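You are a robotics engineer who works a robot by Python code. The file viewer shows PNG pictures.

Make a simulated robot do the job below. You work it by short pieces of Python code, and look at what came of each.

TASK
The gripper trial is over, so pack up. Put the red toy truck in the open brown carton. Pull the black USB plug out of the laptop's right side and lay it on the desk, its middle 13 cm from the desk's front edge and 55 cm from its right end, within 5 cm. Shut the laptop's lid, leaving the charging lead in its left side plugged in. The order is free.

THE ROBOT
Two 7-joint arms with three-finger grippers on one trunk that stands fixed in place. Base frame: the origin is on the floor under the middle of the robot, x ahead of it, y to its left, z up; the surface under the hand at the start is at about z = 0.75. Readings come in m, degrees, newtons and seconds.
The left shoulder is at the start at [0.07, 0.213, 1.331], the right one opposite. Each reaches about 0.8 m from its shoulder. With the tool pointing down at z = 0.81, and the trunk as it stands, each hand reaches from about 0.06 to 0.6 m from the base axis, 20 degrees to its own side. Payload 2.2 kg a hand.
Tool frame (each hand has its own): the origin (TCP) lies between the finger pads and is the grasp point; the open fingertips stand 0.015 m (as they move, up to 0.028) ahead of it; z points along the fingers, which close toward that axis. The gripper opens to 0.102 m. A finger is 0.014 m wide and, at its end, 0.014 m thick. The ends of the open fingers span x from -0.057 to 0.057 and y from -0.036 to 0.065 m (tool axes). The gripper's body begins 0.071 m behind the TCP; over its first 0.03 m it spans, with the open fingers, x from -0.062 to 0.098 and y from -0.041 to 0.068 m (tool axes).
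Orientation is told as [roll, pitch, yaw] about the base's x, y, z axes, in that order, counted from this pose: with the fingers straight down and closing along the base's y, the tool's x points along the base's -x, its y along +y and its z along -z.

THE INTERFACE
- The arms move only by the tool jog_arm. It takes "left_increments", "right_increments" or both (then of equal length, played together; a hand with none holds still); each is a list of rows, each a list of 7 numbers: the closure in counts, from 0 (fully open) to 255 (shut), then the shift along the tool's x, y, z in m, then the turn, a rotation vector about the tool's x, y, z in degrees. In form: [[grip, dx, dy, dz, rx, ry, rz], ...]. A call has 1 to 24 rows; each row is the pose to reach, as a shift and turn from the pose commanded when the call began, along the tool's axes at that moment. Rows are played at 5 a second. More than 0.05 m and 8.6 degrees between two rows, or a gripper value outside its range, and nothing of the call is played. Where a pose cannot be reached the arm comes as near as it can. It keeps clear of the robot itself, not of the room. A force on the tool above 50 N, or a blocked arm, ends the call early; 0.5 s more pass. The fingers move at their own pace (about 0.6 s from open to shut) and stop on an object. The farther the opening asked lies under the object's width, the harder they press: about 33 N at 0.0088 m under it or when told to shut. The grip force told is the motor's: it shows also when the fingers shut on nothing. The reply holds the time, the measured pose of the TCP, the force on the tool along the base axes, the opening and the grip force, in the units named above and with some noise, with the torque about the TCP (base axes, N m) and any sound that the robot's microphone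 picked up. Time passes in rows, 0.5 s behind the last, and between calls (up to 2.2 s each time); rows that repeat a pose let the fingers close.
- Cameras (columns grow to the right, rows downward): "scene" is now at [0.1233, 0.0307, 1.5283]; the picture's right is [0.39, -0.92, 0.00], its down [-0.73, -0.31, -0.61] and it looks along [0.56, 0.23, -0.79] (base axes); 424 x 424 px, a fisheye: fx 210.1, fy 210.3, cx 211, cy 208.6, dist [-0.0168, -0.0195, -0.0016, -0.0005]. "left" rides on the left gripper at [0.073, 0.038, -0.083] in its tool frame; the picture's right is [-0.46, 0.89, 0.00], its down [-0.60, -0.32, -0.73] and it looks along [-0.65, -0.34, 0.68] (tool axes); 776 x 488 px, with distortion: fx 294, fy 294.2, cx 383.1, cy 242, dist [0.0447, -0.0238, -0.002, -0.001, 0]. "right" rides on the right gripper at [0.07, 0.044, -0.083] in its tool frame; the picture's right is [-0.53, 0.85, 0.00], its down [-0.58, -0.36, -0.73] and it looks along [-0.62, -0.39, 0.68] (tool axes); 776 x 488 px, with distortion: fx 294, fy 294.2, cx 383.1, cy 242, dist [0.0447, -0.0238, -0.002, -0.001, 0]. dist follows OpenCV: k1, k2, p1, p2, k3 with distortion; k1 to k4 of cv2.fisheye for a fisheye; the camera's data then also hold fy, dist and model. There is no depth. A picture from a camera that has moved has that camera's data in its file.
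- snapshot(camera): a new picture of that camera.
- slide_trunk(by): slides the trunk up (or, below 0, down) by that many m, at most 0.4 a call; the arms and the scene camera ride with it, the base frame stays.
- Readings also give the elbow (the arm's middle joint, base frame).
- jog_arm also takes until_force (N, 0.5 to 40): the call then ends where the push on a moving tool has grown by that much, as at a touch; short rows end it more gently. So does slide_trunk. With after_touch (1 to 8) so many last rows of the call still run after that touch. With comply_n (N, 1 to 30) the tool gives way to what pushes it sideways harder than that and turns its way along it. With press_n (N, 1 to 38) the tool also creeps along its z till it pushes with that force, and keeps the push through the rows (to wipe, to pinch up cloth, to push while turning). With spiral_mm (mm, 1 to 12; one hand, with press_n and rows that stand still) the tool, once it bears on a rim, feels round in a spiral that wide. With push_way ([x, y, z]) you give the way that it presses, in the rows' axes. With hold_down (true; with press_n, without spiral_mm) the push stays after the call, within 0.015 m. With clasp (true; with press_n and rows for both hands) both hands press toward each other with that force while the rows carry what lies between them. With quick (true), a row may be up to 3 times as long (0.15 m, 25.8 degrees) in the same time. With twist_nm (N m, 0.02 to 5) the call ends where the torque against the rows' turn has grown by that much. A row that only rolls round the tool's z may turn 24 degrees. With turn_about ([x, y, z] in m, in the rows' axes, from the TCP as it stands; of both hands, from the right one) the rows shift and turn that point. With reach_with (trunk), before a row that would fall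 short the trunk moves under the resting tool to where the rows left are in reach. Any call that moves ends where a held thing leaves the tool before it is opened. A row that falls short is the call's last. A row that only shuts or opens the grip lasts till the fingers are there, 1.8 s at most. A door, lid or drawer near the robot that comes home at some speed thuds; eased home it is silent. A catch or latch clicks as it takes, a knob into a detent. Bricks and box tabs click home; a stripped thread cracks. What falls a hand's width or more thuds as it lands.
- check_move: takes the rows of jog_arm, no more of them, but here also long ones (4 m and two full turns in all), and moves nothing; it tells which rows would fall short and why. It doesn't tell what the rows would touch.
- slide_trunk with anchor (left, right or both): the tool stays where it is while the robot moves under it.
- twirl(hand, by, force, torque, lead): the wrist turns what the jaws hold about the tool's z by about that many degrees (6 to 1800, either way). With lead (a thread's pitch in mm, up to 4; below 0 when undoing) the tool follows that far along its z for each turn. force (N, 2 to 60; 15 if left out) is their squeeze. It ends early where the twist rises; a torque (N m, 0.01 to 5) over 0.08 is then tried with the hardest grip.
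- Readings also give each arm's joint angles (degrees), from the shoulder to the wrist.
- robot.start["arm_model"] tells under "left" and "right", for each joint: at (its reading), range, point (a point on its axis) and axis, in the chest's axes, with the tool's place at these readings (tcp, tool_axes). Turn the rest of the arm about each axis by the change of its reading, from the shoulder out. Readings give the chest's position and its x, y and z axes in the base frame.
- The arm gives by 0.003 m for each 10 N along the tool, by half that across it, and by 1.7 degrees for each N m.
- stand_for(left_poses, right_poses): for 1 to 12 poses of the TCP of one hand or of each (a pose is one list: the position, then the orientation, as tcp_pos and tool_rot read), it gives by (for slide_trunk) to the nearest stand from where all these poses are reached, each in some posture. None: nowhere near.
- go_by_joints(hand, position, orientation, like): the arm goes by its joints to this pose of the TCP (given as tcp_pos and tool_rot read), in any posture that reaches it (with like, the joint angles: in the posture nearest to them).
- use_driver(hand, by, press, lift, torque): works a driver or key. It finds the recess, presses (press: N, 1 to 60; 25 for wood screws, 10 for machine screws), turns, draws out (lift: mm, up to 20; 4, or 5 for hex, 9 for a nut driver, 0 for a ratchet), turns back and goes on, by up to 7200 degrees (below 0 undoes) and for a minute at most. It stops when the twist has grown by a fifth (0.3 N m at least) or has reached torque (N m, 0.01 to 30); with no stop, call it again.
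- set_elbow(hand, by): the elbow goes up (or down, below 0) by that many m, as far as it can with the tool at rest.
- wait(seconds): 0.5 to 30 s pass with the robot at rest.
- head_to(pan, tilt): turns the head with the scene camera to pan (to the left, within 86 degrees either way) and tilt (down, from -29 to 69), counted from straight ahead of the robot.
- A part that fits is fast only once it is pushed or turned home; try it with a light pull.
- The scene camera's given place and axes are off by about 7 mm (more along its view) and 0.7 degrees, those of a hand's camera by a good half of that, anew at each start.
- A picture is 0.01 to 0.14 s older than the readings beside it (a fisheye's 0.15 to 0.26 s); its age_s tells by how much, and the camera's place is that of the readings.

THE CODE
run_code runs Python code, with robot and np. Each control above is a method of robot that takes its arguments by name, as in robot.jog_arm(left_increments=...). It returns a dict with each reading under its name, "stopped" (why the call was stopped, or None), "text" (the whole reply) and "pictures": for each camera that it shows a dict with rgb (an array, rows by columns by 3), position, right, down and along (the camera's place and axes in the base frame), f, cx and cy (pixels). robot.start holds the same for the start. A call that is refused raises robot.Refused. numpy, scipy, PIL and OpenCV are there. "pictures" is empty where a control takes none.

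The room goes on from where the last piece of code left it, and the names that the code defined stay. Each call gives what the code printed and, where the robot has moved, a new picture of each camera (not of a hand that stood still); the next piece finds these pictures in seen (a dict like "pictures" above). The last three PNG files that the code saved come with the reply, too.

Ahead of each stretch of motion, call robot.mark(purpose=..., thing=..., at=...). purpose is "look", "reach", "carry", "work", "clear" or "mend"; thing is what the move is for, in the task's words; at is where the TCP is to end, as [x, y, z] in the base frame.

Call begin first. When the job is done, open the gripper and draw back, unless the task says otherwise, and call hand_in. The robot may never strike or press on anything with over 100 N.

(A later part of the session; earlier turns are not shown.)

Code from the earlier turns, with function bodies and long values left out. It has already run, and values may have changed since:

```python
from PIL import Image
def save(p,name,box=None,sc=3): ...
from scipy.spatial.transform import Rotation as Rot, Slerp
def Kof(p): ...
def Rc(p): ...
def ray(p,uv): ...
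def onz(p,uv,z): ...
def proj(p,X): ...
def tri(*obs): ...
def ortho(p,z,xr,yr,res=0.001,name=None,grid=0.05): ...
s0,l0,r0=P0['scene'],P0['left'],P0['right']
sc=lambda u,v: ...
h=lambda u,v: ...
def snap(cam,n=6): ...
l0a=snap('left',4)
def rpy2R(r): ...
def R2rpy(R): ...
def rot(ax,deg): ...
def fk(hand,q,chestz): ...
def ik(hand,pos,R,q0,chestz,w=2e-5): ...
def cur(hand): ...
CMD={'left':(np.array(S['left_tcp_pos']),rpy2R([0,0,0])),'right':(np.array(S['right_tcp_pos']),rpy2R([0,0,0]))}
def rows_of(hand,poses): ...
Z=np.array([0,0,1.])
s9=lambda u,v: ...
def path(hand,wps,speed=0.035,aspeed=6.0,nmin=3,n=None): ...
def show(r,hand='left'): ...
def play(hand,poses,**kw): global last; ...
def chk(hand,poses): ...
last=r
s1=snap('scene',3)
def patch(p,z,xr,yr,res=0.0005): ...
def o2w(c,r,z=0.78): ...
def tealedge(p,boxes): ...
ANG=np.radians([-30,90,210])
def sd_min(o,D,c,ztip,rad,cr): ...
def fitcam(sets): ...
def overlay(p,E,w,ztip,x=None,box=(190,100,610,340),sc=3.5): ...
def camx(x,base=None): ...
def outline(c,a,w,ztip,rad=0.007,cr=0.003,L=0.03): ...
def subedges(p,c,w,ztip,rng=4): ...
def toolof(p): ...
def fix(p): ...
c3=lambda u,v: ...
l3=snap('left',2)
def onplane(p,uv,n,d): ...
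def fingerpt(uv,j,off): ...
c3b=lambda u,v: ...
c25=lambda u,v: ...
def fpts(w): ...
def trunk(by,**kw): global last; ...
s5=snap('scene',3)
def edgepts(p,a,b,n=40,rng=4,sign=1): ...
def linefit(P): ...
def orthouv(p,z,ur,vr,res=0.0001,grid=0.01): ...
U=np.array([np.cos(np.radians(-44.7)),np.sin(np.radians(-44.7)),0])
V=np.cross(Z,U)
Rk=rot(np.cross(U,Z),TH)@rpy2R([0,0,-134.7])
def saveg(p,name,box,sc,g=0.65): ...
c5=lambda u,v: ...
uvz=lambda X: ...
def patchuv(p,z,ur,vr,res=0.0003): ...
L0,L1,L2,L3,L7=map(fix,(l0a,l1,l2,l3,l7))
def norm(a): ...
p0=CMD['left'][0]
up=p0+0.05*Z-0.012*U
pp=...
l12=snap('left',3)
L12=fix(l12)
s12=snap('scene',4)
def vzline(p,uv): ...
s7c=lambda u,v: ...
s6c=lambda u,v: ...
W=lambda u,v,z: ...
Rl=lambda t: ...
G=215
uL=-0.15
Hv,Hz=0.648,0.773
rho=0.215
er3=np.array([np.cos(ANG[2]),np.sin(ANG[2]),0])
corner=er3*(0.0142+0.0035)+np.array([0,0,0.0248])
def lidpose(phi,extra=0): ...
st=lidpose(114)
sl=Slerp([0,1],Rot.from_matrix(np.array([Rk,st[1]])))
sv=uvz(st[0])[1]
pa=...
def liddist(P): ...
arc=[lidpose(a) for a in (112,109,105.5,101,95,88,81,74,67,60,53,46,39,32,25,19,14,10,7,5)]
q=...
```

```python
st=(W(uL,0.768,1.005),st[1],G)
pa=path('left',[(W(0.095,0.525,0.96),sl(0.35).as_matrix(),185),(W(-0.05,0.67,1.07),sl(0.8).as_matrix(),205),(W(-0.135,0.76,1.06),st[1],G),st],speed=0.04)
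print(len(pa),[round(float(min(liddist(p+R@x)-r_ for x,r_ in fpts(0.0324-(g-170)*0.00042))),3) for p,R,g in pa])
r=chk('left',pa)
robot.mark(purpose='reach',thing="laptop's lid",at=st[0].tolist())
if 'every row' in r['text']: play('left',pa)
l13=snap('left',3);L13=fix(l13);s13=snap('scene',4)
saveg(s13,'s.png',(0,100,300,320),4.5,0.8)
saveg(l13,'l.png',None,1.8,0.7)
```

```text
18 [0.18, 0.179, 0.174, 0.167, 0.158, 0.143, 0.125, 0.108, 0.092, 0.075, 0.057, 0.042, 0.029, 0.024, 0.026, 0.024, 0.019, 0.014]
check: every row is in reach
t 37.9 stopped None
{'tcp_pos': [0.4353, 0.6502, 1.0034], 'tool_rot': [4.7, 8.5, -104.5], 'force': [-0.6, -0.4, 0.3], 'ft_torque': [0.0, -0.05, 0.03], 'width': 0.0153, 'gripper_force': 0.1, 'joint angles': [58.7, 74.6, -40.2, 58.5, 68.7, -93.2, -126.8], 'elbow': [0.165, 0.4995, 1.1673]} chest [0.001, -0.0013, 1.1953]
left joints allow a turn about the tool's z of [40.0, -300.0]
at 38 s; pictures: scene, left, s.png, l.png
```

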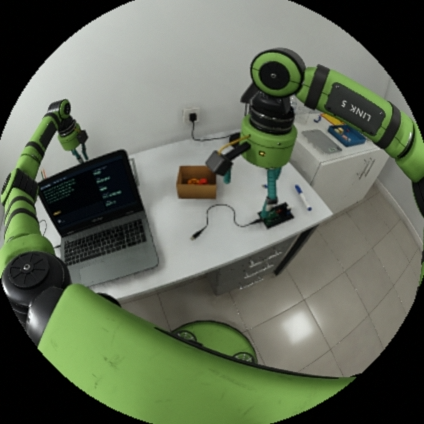

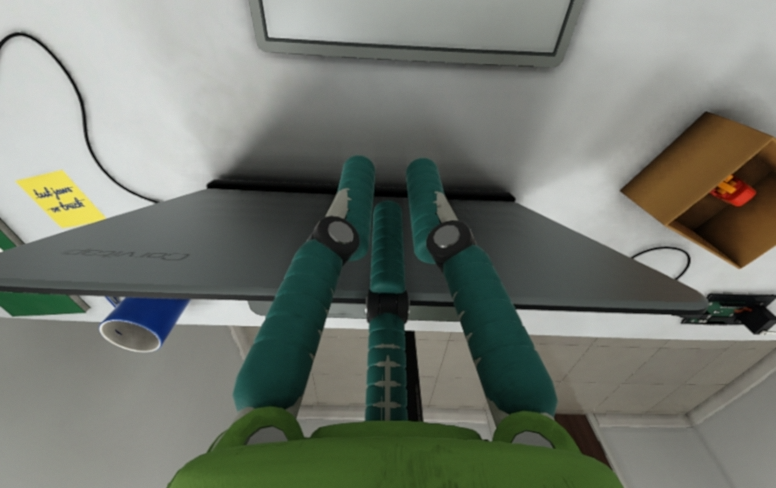

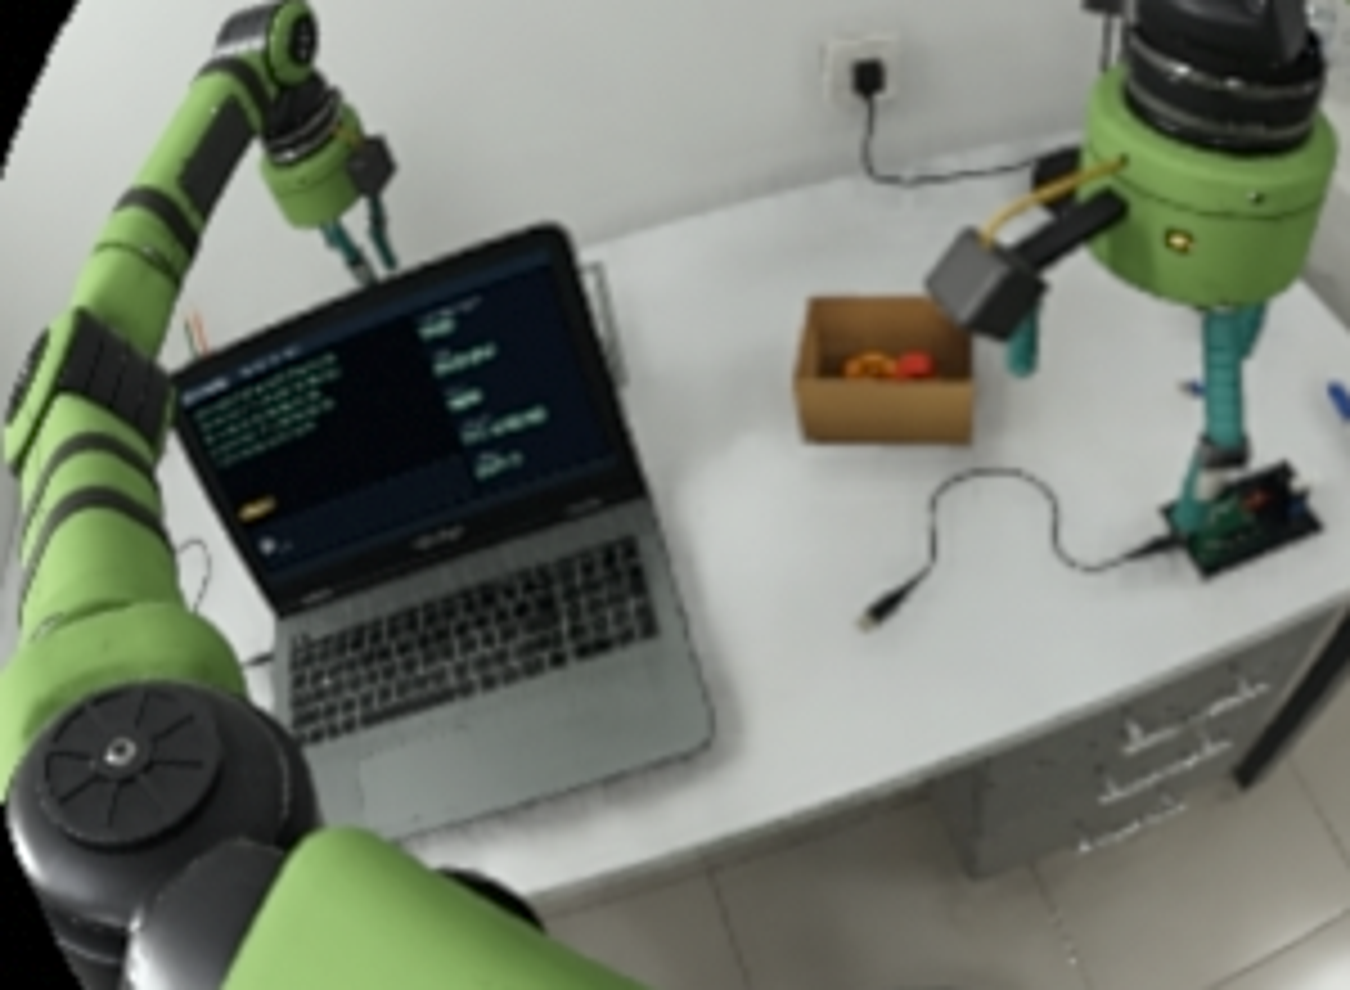

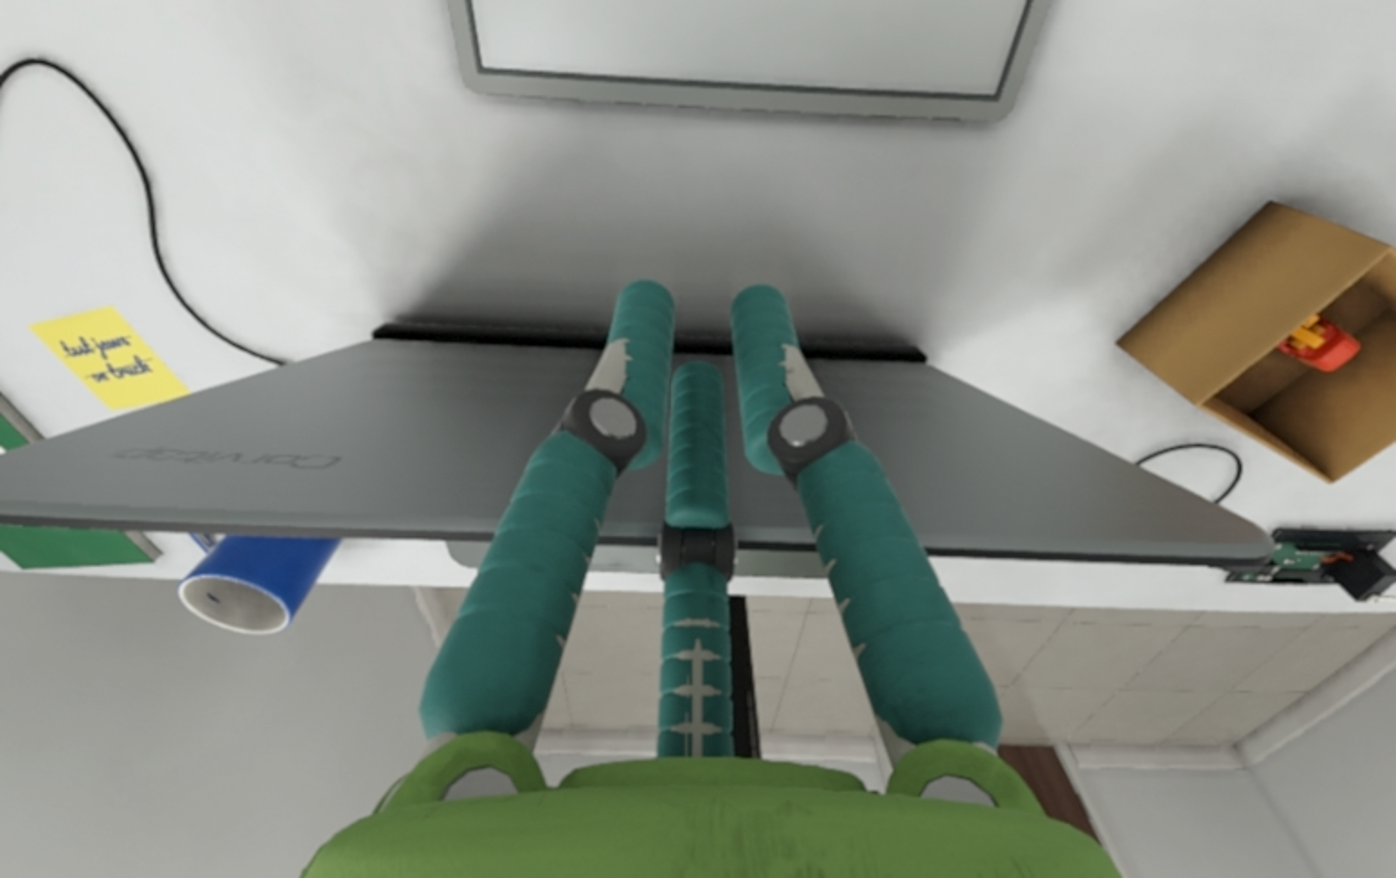

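```python
robot.mark(purpose='work',thing="laptop's lid",at=lidpose(0)[0].tolist())
def lp(a,dz=0): p,R,g=lidpose(a);return (p+dz*Z,R,g)
pp=[(W(uL,0.759,1.005),st[1],G),lp(112,0.008),lp(109.5,0.006),lp(106.5,0.004),lp(102.5,0.002),lp(98.5,0.001),lp(96)]
play('left',pp)
l14=snap('left',2);L14=fix(l14);s14=snap('scene',3)
Image.fromarray(np.vstack([orthouv(p,0.768,(-0.5,0.3),(0.32,0.72),0.0008,0.05) for p in (s13,s14)])).save('o.png')
```

```text
t 39.9 stopped None
{'tcp_pos': [0.3813, 0.5983, 1.0142], 'tool_rot': [4.6, 7.3, -104.0], 'force': [2.9, 1.5, 3.5], 'ft_torque': [-0.08, 0.1, -0.01], 'width': 0.0144, 'gripper_force': 0.0, 'joint angles': [44.9, 93.9, -42.7, 86.2, 87.3, -85.6, -110.7], 'elbow': [0.0833, 0.5157, 1.2145]} chest [0.0012, -0.0009, 1.1953]
left joints allow a turn about the tool's z of [60.0, -280.0]
at 40 s; pictures: scene, left, o.png
```

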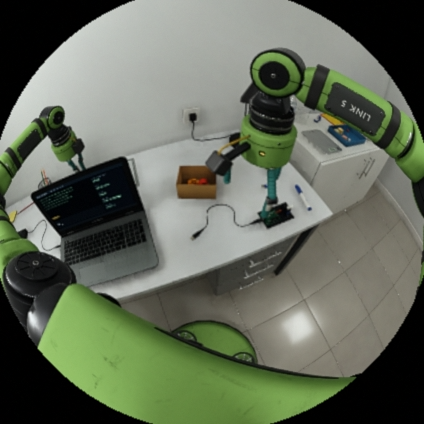

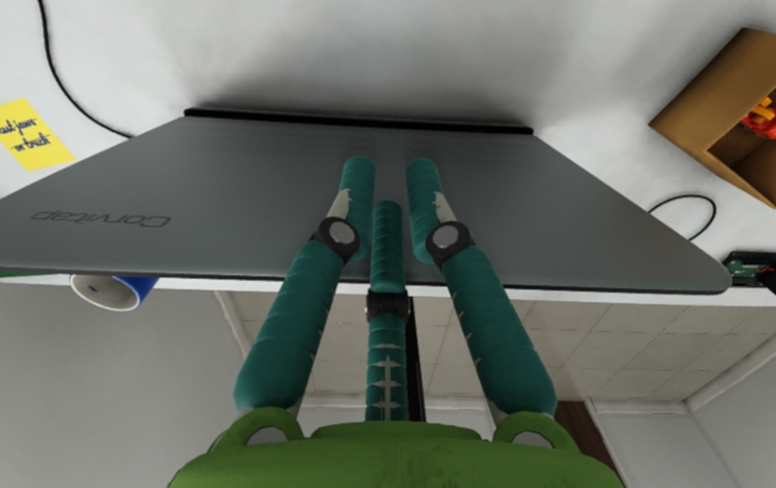

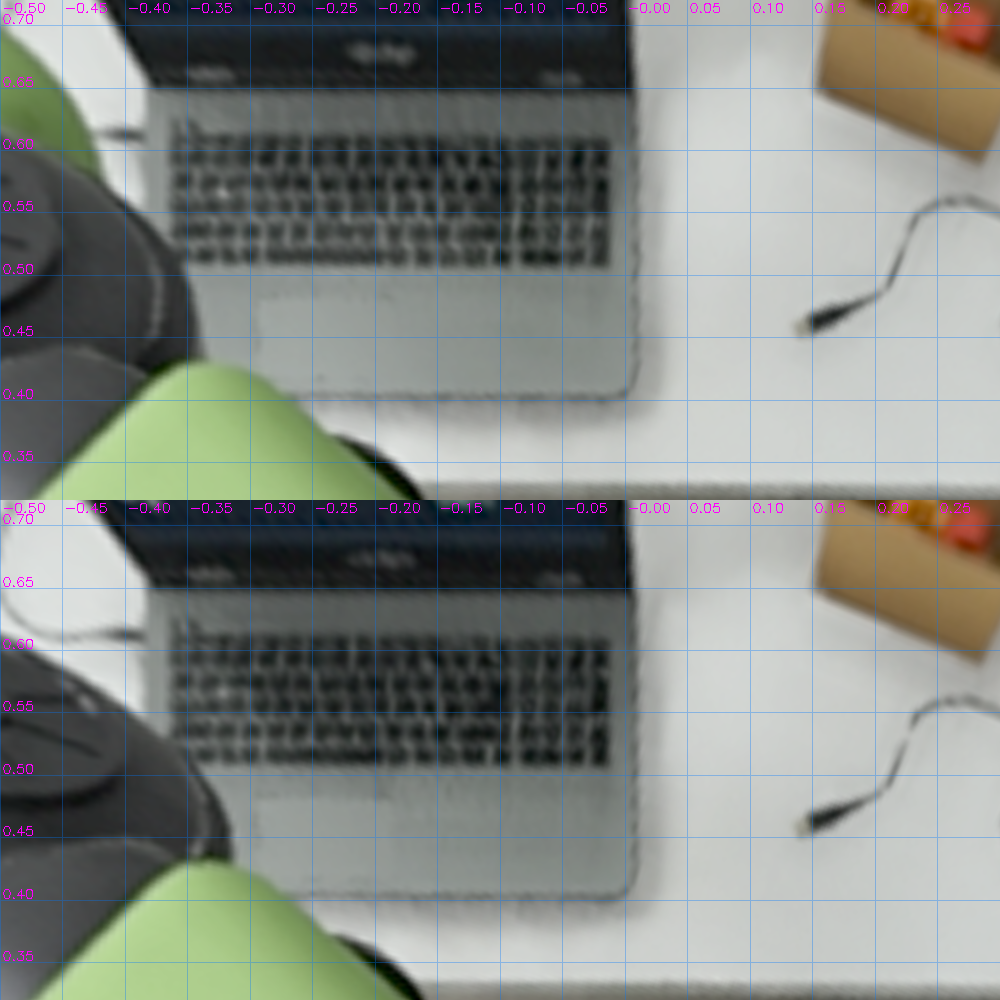

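```python
pp=[lp(a) for a in (93.5,89.5,84,78,72,66,60,54,48,42,36,30.5,25.5,21,17,13.5,11,9,7.5)]
play('left',pp)
l15=snap('left',2);L15=fix(l15);s15=snap('scene',3)
saveg(s15,'s.png',(0,125,240,320),5.5,0.8)
```

```text
t 44.1 stopped None
{'tcp_pos': [0.2128, 0.4276, 0.8338], 'tool_rot': [-0.3, -0.1, -104.5], 'force': [1.0, -0.1, -1.2], 'ft_torque': [-0.02, 0.0, -0.02], 'width': 0.0154, 'gripper_force': 0.0, 'joint angles': [38.0, 107.1, -85.2, 130.1, 68.4, -47.2, -72.3], 'elbow': [0.037, 0.5117, 1.2454]} chest [-0.0005, -0.0008, 1.195]
left joints allow a turn about the tool's z of [100.0, -250.0]
at 44 s; pictures: scene, left, s.png
```

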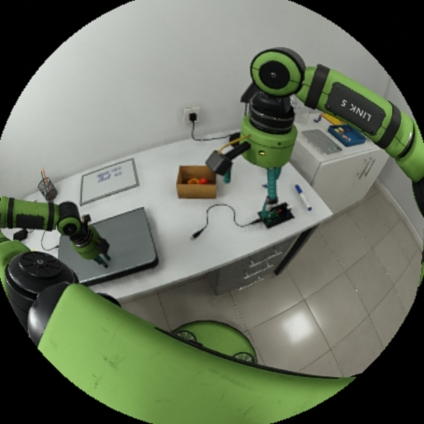

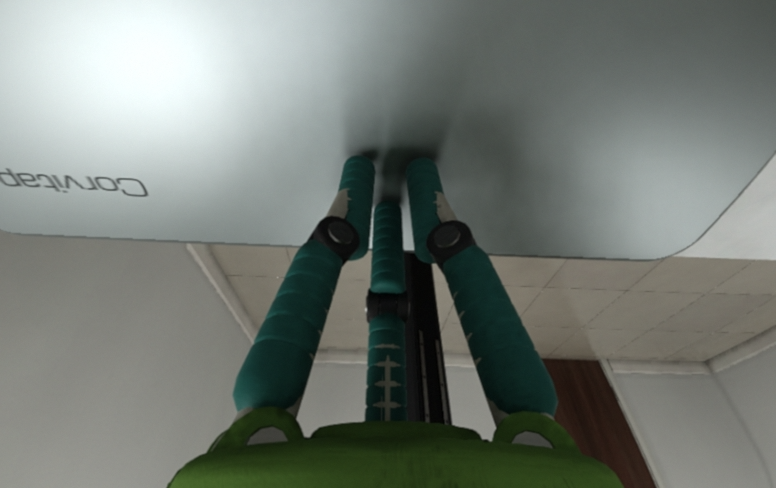

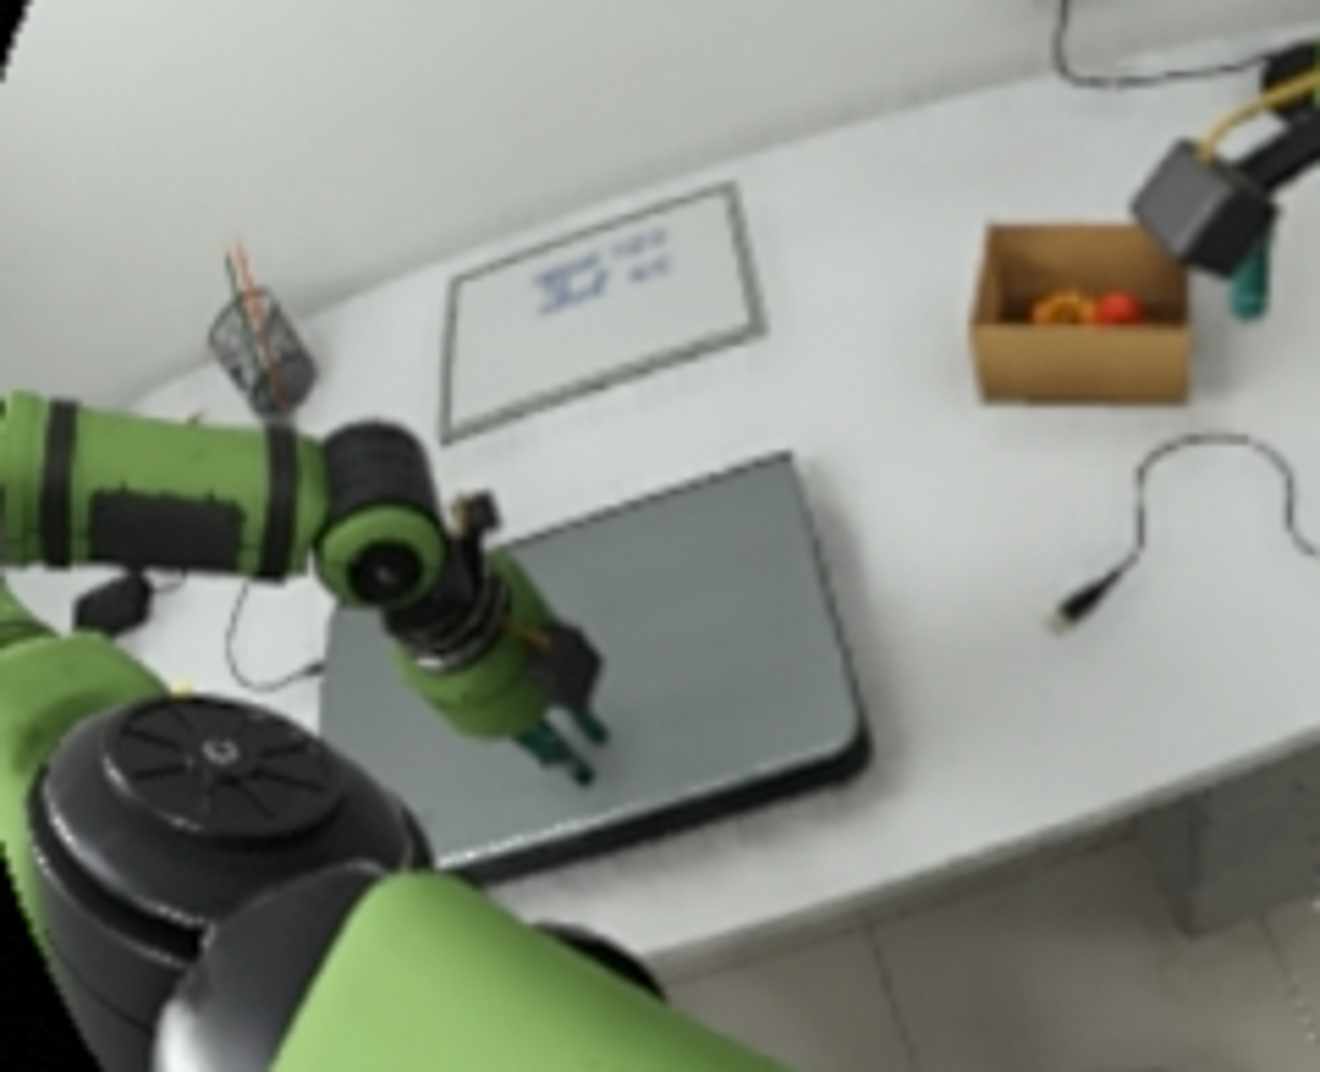

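```python
pp=[lp(a) for a in (6.2,4.9,3.6,2.4,1.4,0.6,0,-0.6,-1.2,-1.8,-2.4)]
play('left',pp,until_force=7)
l16=snap('left',2);L16=fix(l16);s16=snap('scene',3);print(uvz(toolof(l16)[0]))
saveg(s16,'s.png',(0,125,240,320),5.5,0.8)
```

```text
t 46.7 stopped stopped in row 10 (left hand): the force on the tool changed by as much as was asked; the commanded pose now lies on the row's line, as far along as the tool got
{'tcp_pos': [0.2112, 0.4253, 0.8058], 'tool_rot': [-0.3, -0.1, -104.5], 'force': [0.0, 0.5, 0.6], 'ft_torque': [0.0, -0.04, -0.01], 'width': 0.0154, 'gripper_force': 0.0, 'joint angles': [36.1, 103.0, -87.8, 127.1, 63.3, -44.2, -68.7], 'elbow': [0.0469, 0.5148, 1.2274]} chest [-0.0006, -0.0009, 1.1949]
left joints allow a turn about the tool's z of [100.0, -240.0]
stopped in row 10 (left hand) the force on the tool changed by as much as was asked; the commanded pose now lies on the row's line, as far along as the tool got
[-0.1501  0.4501  0.8053]
at 47 s; pictures: scene, left, s.png
```

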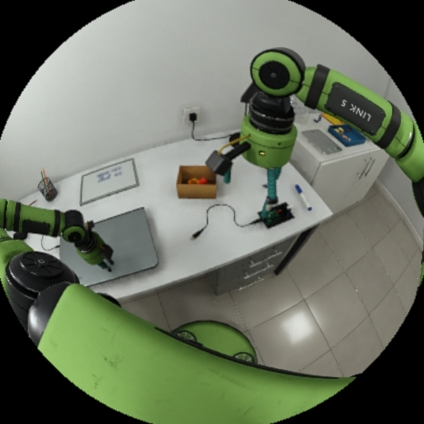

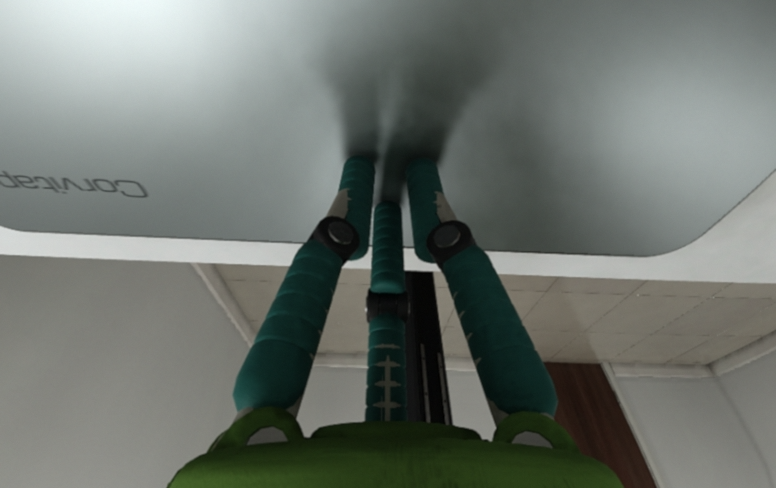

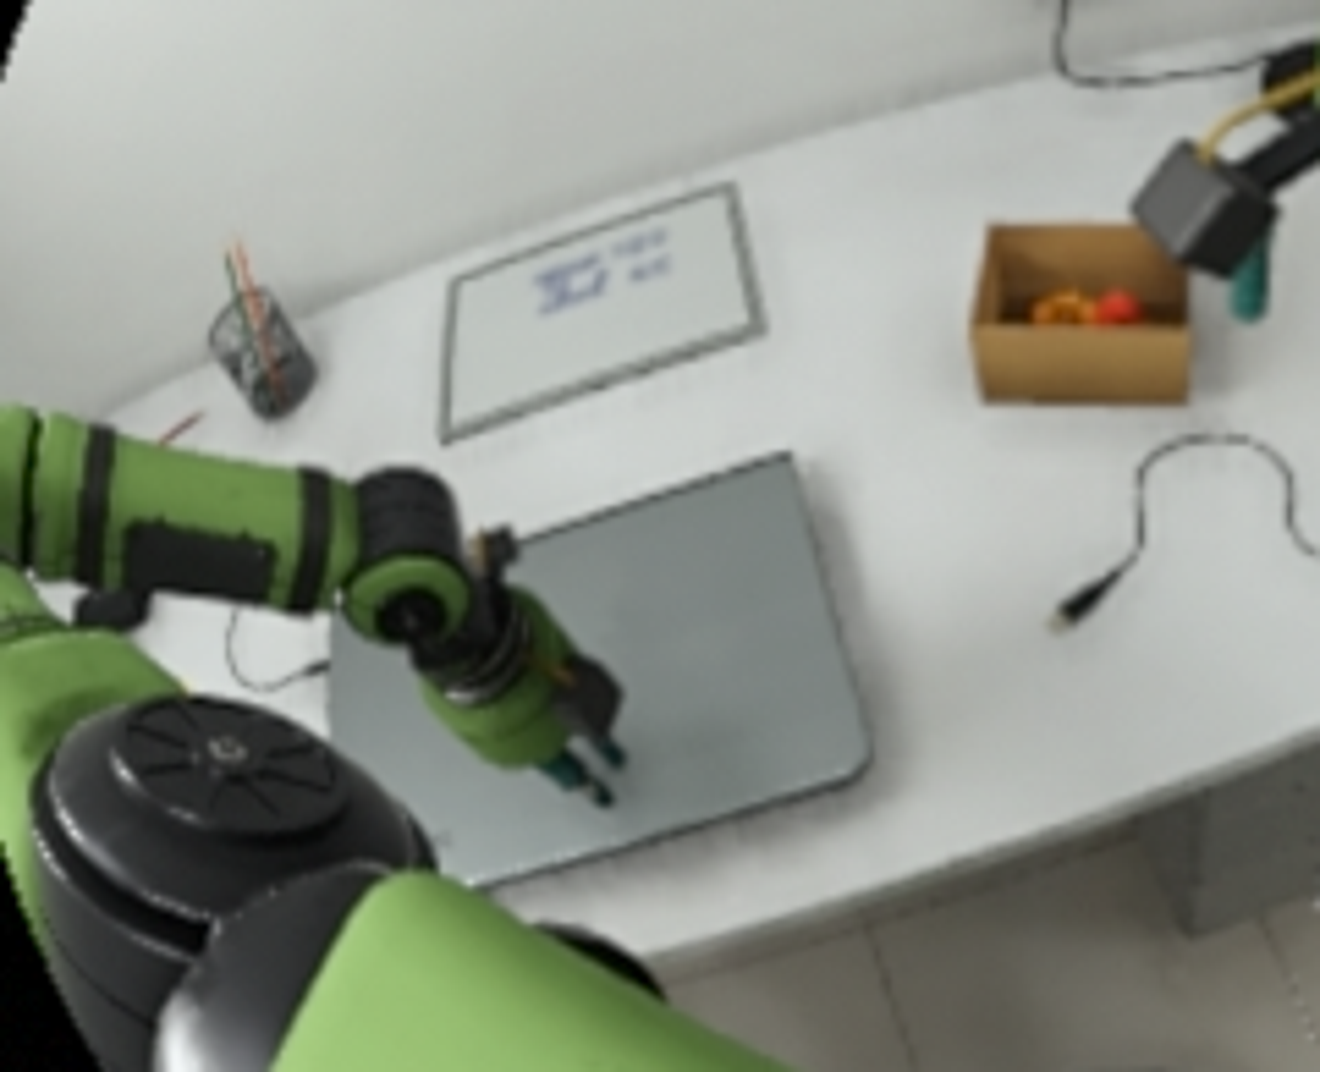

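```python
p0,Ra=CMD['left'];pe=p0+0.15*Z+0.05*V
robot.mark(purpose='clear',thing="laptop's lid",at=pe.tolist())
pp=path('left',[(p0+0.03*Z+0.003*V,Ra,200),(pe,Ra,0)])
r=chk('left',pp)
if 'every row' in r['text']: play('left',pp)
l17=snap('left',3);L17=fix(l17);s17=snap('scene',4)
saveg(s17,'s.png',(0,110,340,330),4,0.85)
Image.fromarray(np.vstack([orthouv(p,0.753,(-0.7,0.8),(0.3,0.85),0.001,0.05) for p in (s1,s17)])).save('o.png')
Image.fromarray(orthouv(L17,0.755,(-0.5,0.35),(0.3,0.7),0.0006,0.05)).save('l.png')
```

```text
check: every row is in reach
t 48.3 stopped None
{'tcp_pos': [0.2443, 0.4607, 0.956], 'tool_rot': [-0.2, 0.1, -104.4], 'force': [0.9, -0.2, 0.6], 'ft_torque': [0.01, -0.02, -0.01], 'width': 0.1, 'gripper_force': 0.0, 'joint angles': [44.0, 118.4, -65.8, 128.6, 95.3, -63.9, -91.0], 'elbow': [-0.0045, 0.4897, 1.2904]} chest [-0.0003, -0.0008, 1.1946]
left joints allow a turn about the tool's z of [80.0, -260.0]
at 48 s; pictures: scene, left, s.png, o.png, l.png
```

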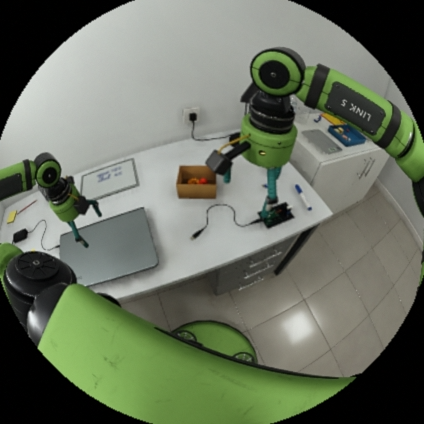

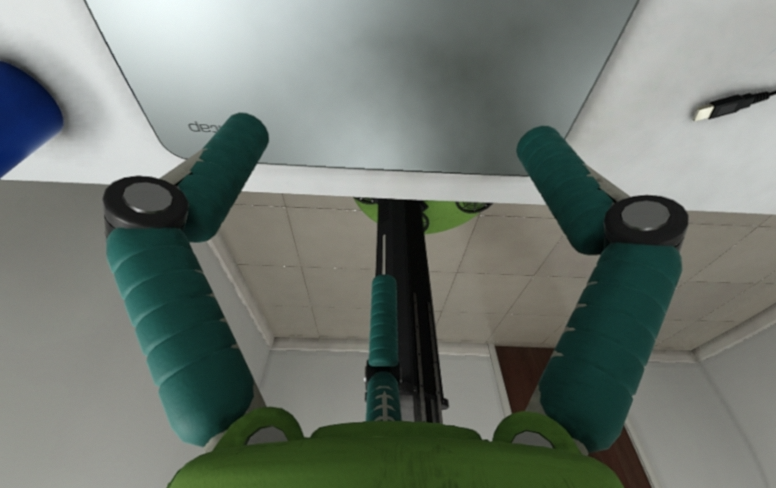

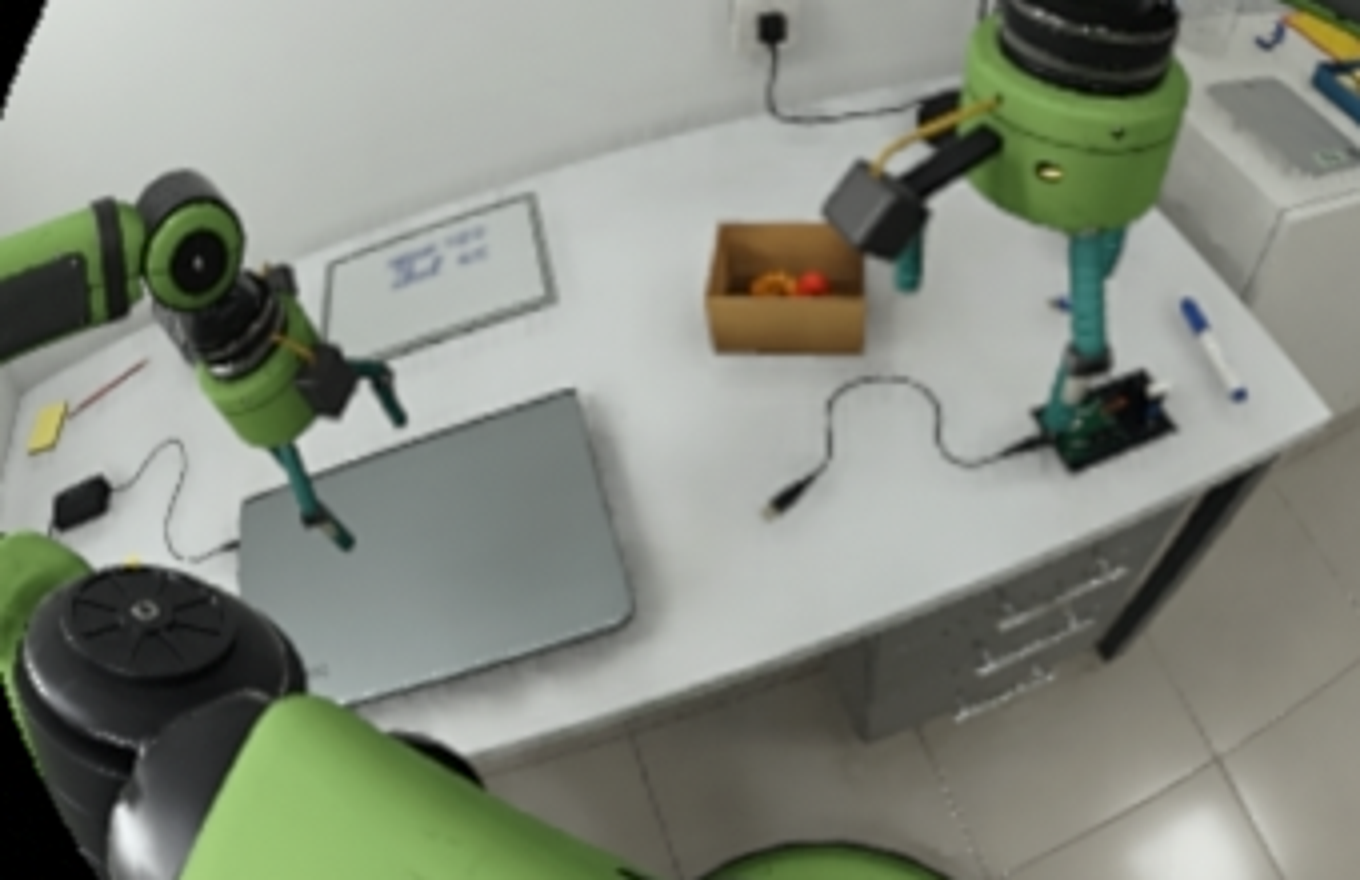

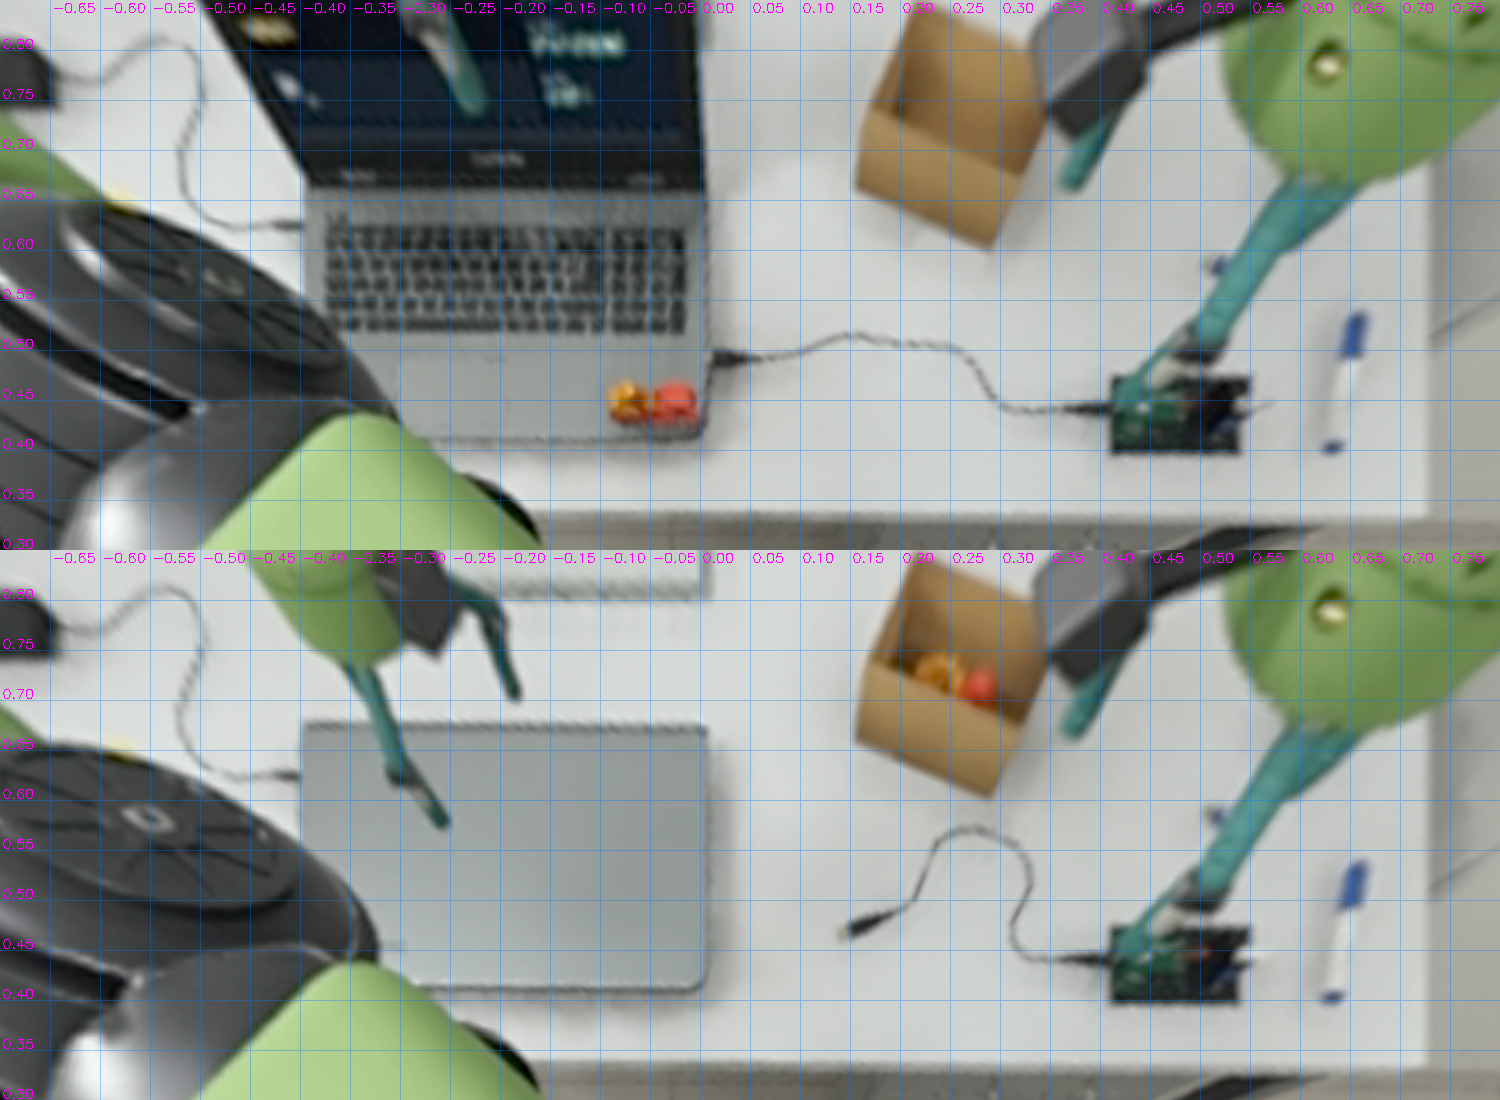

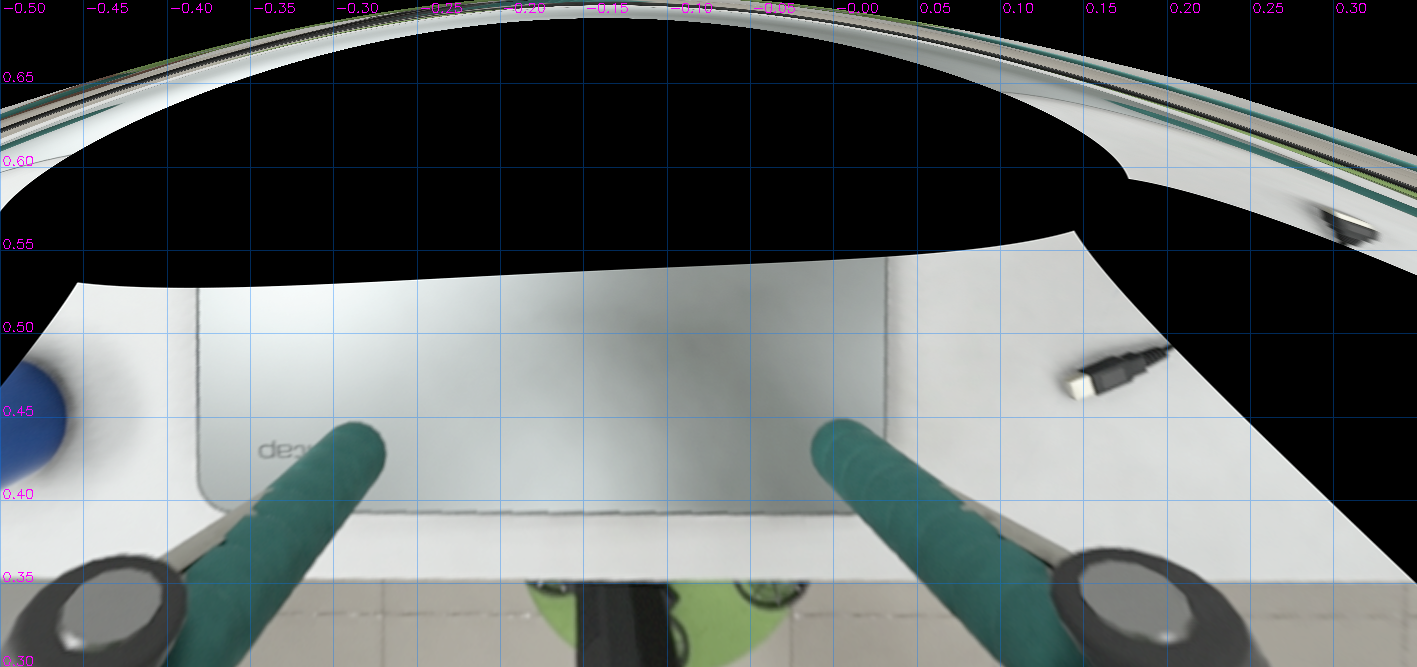

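Request:
hand_in()

```text
Handed in.
```

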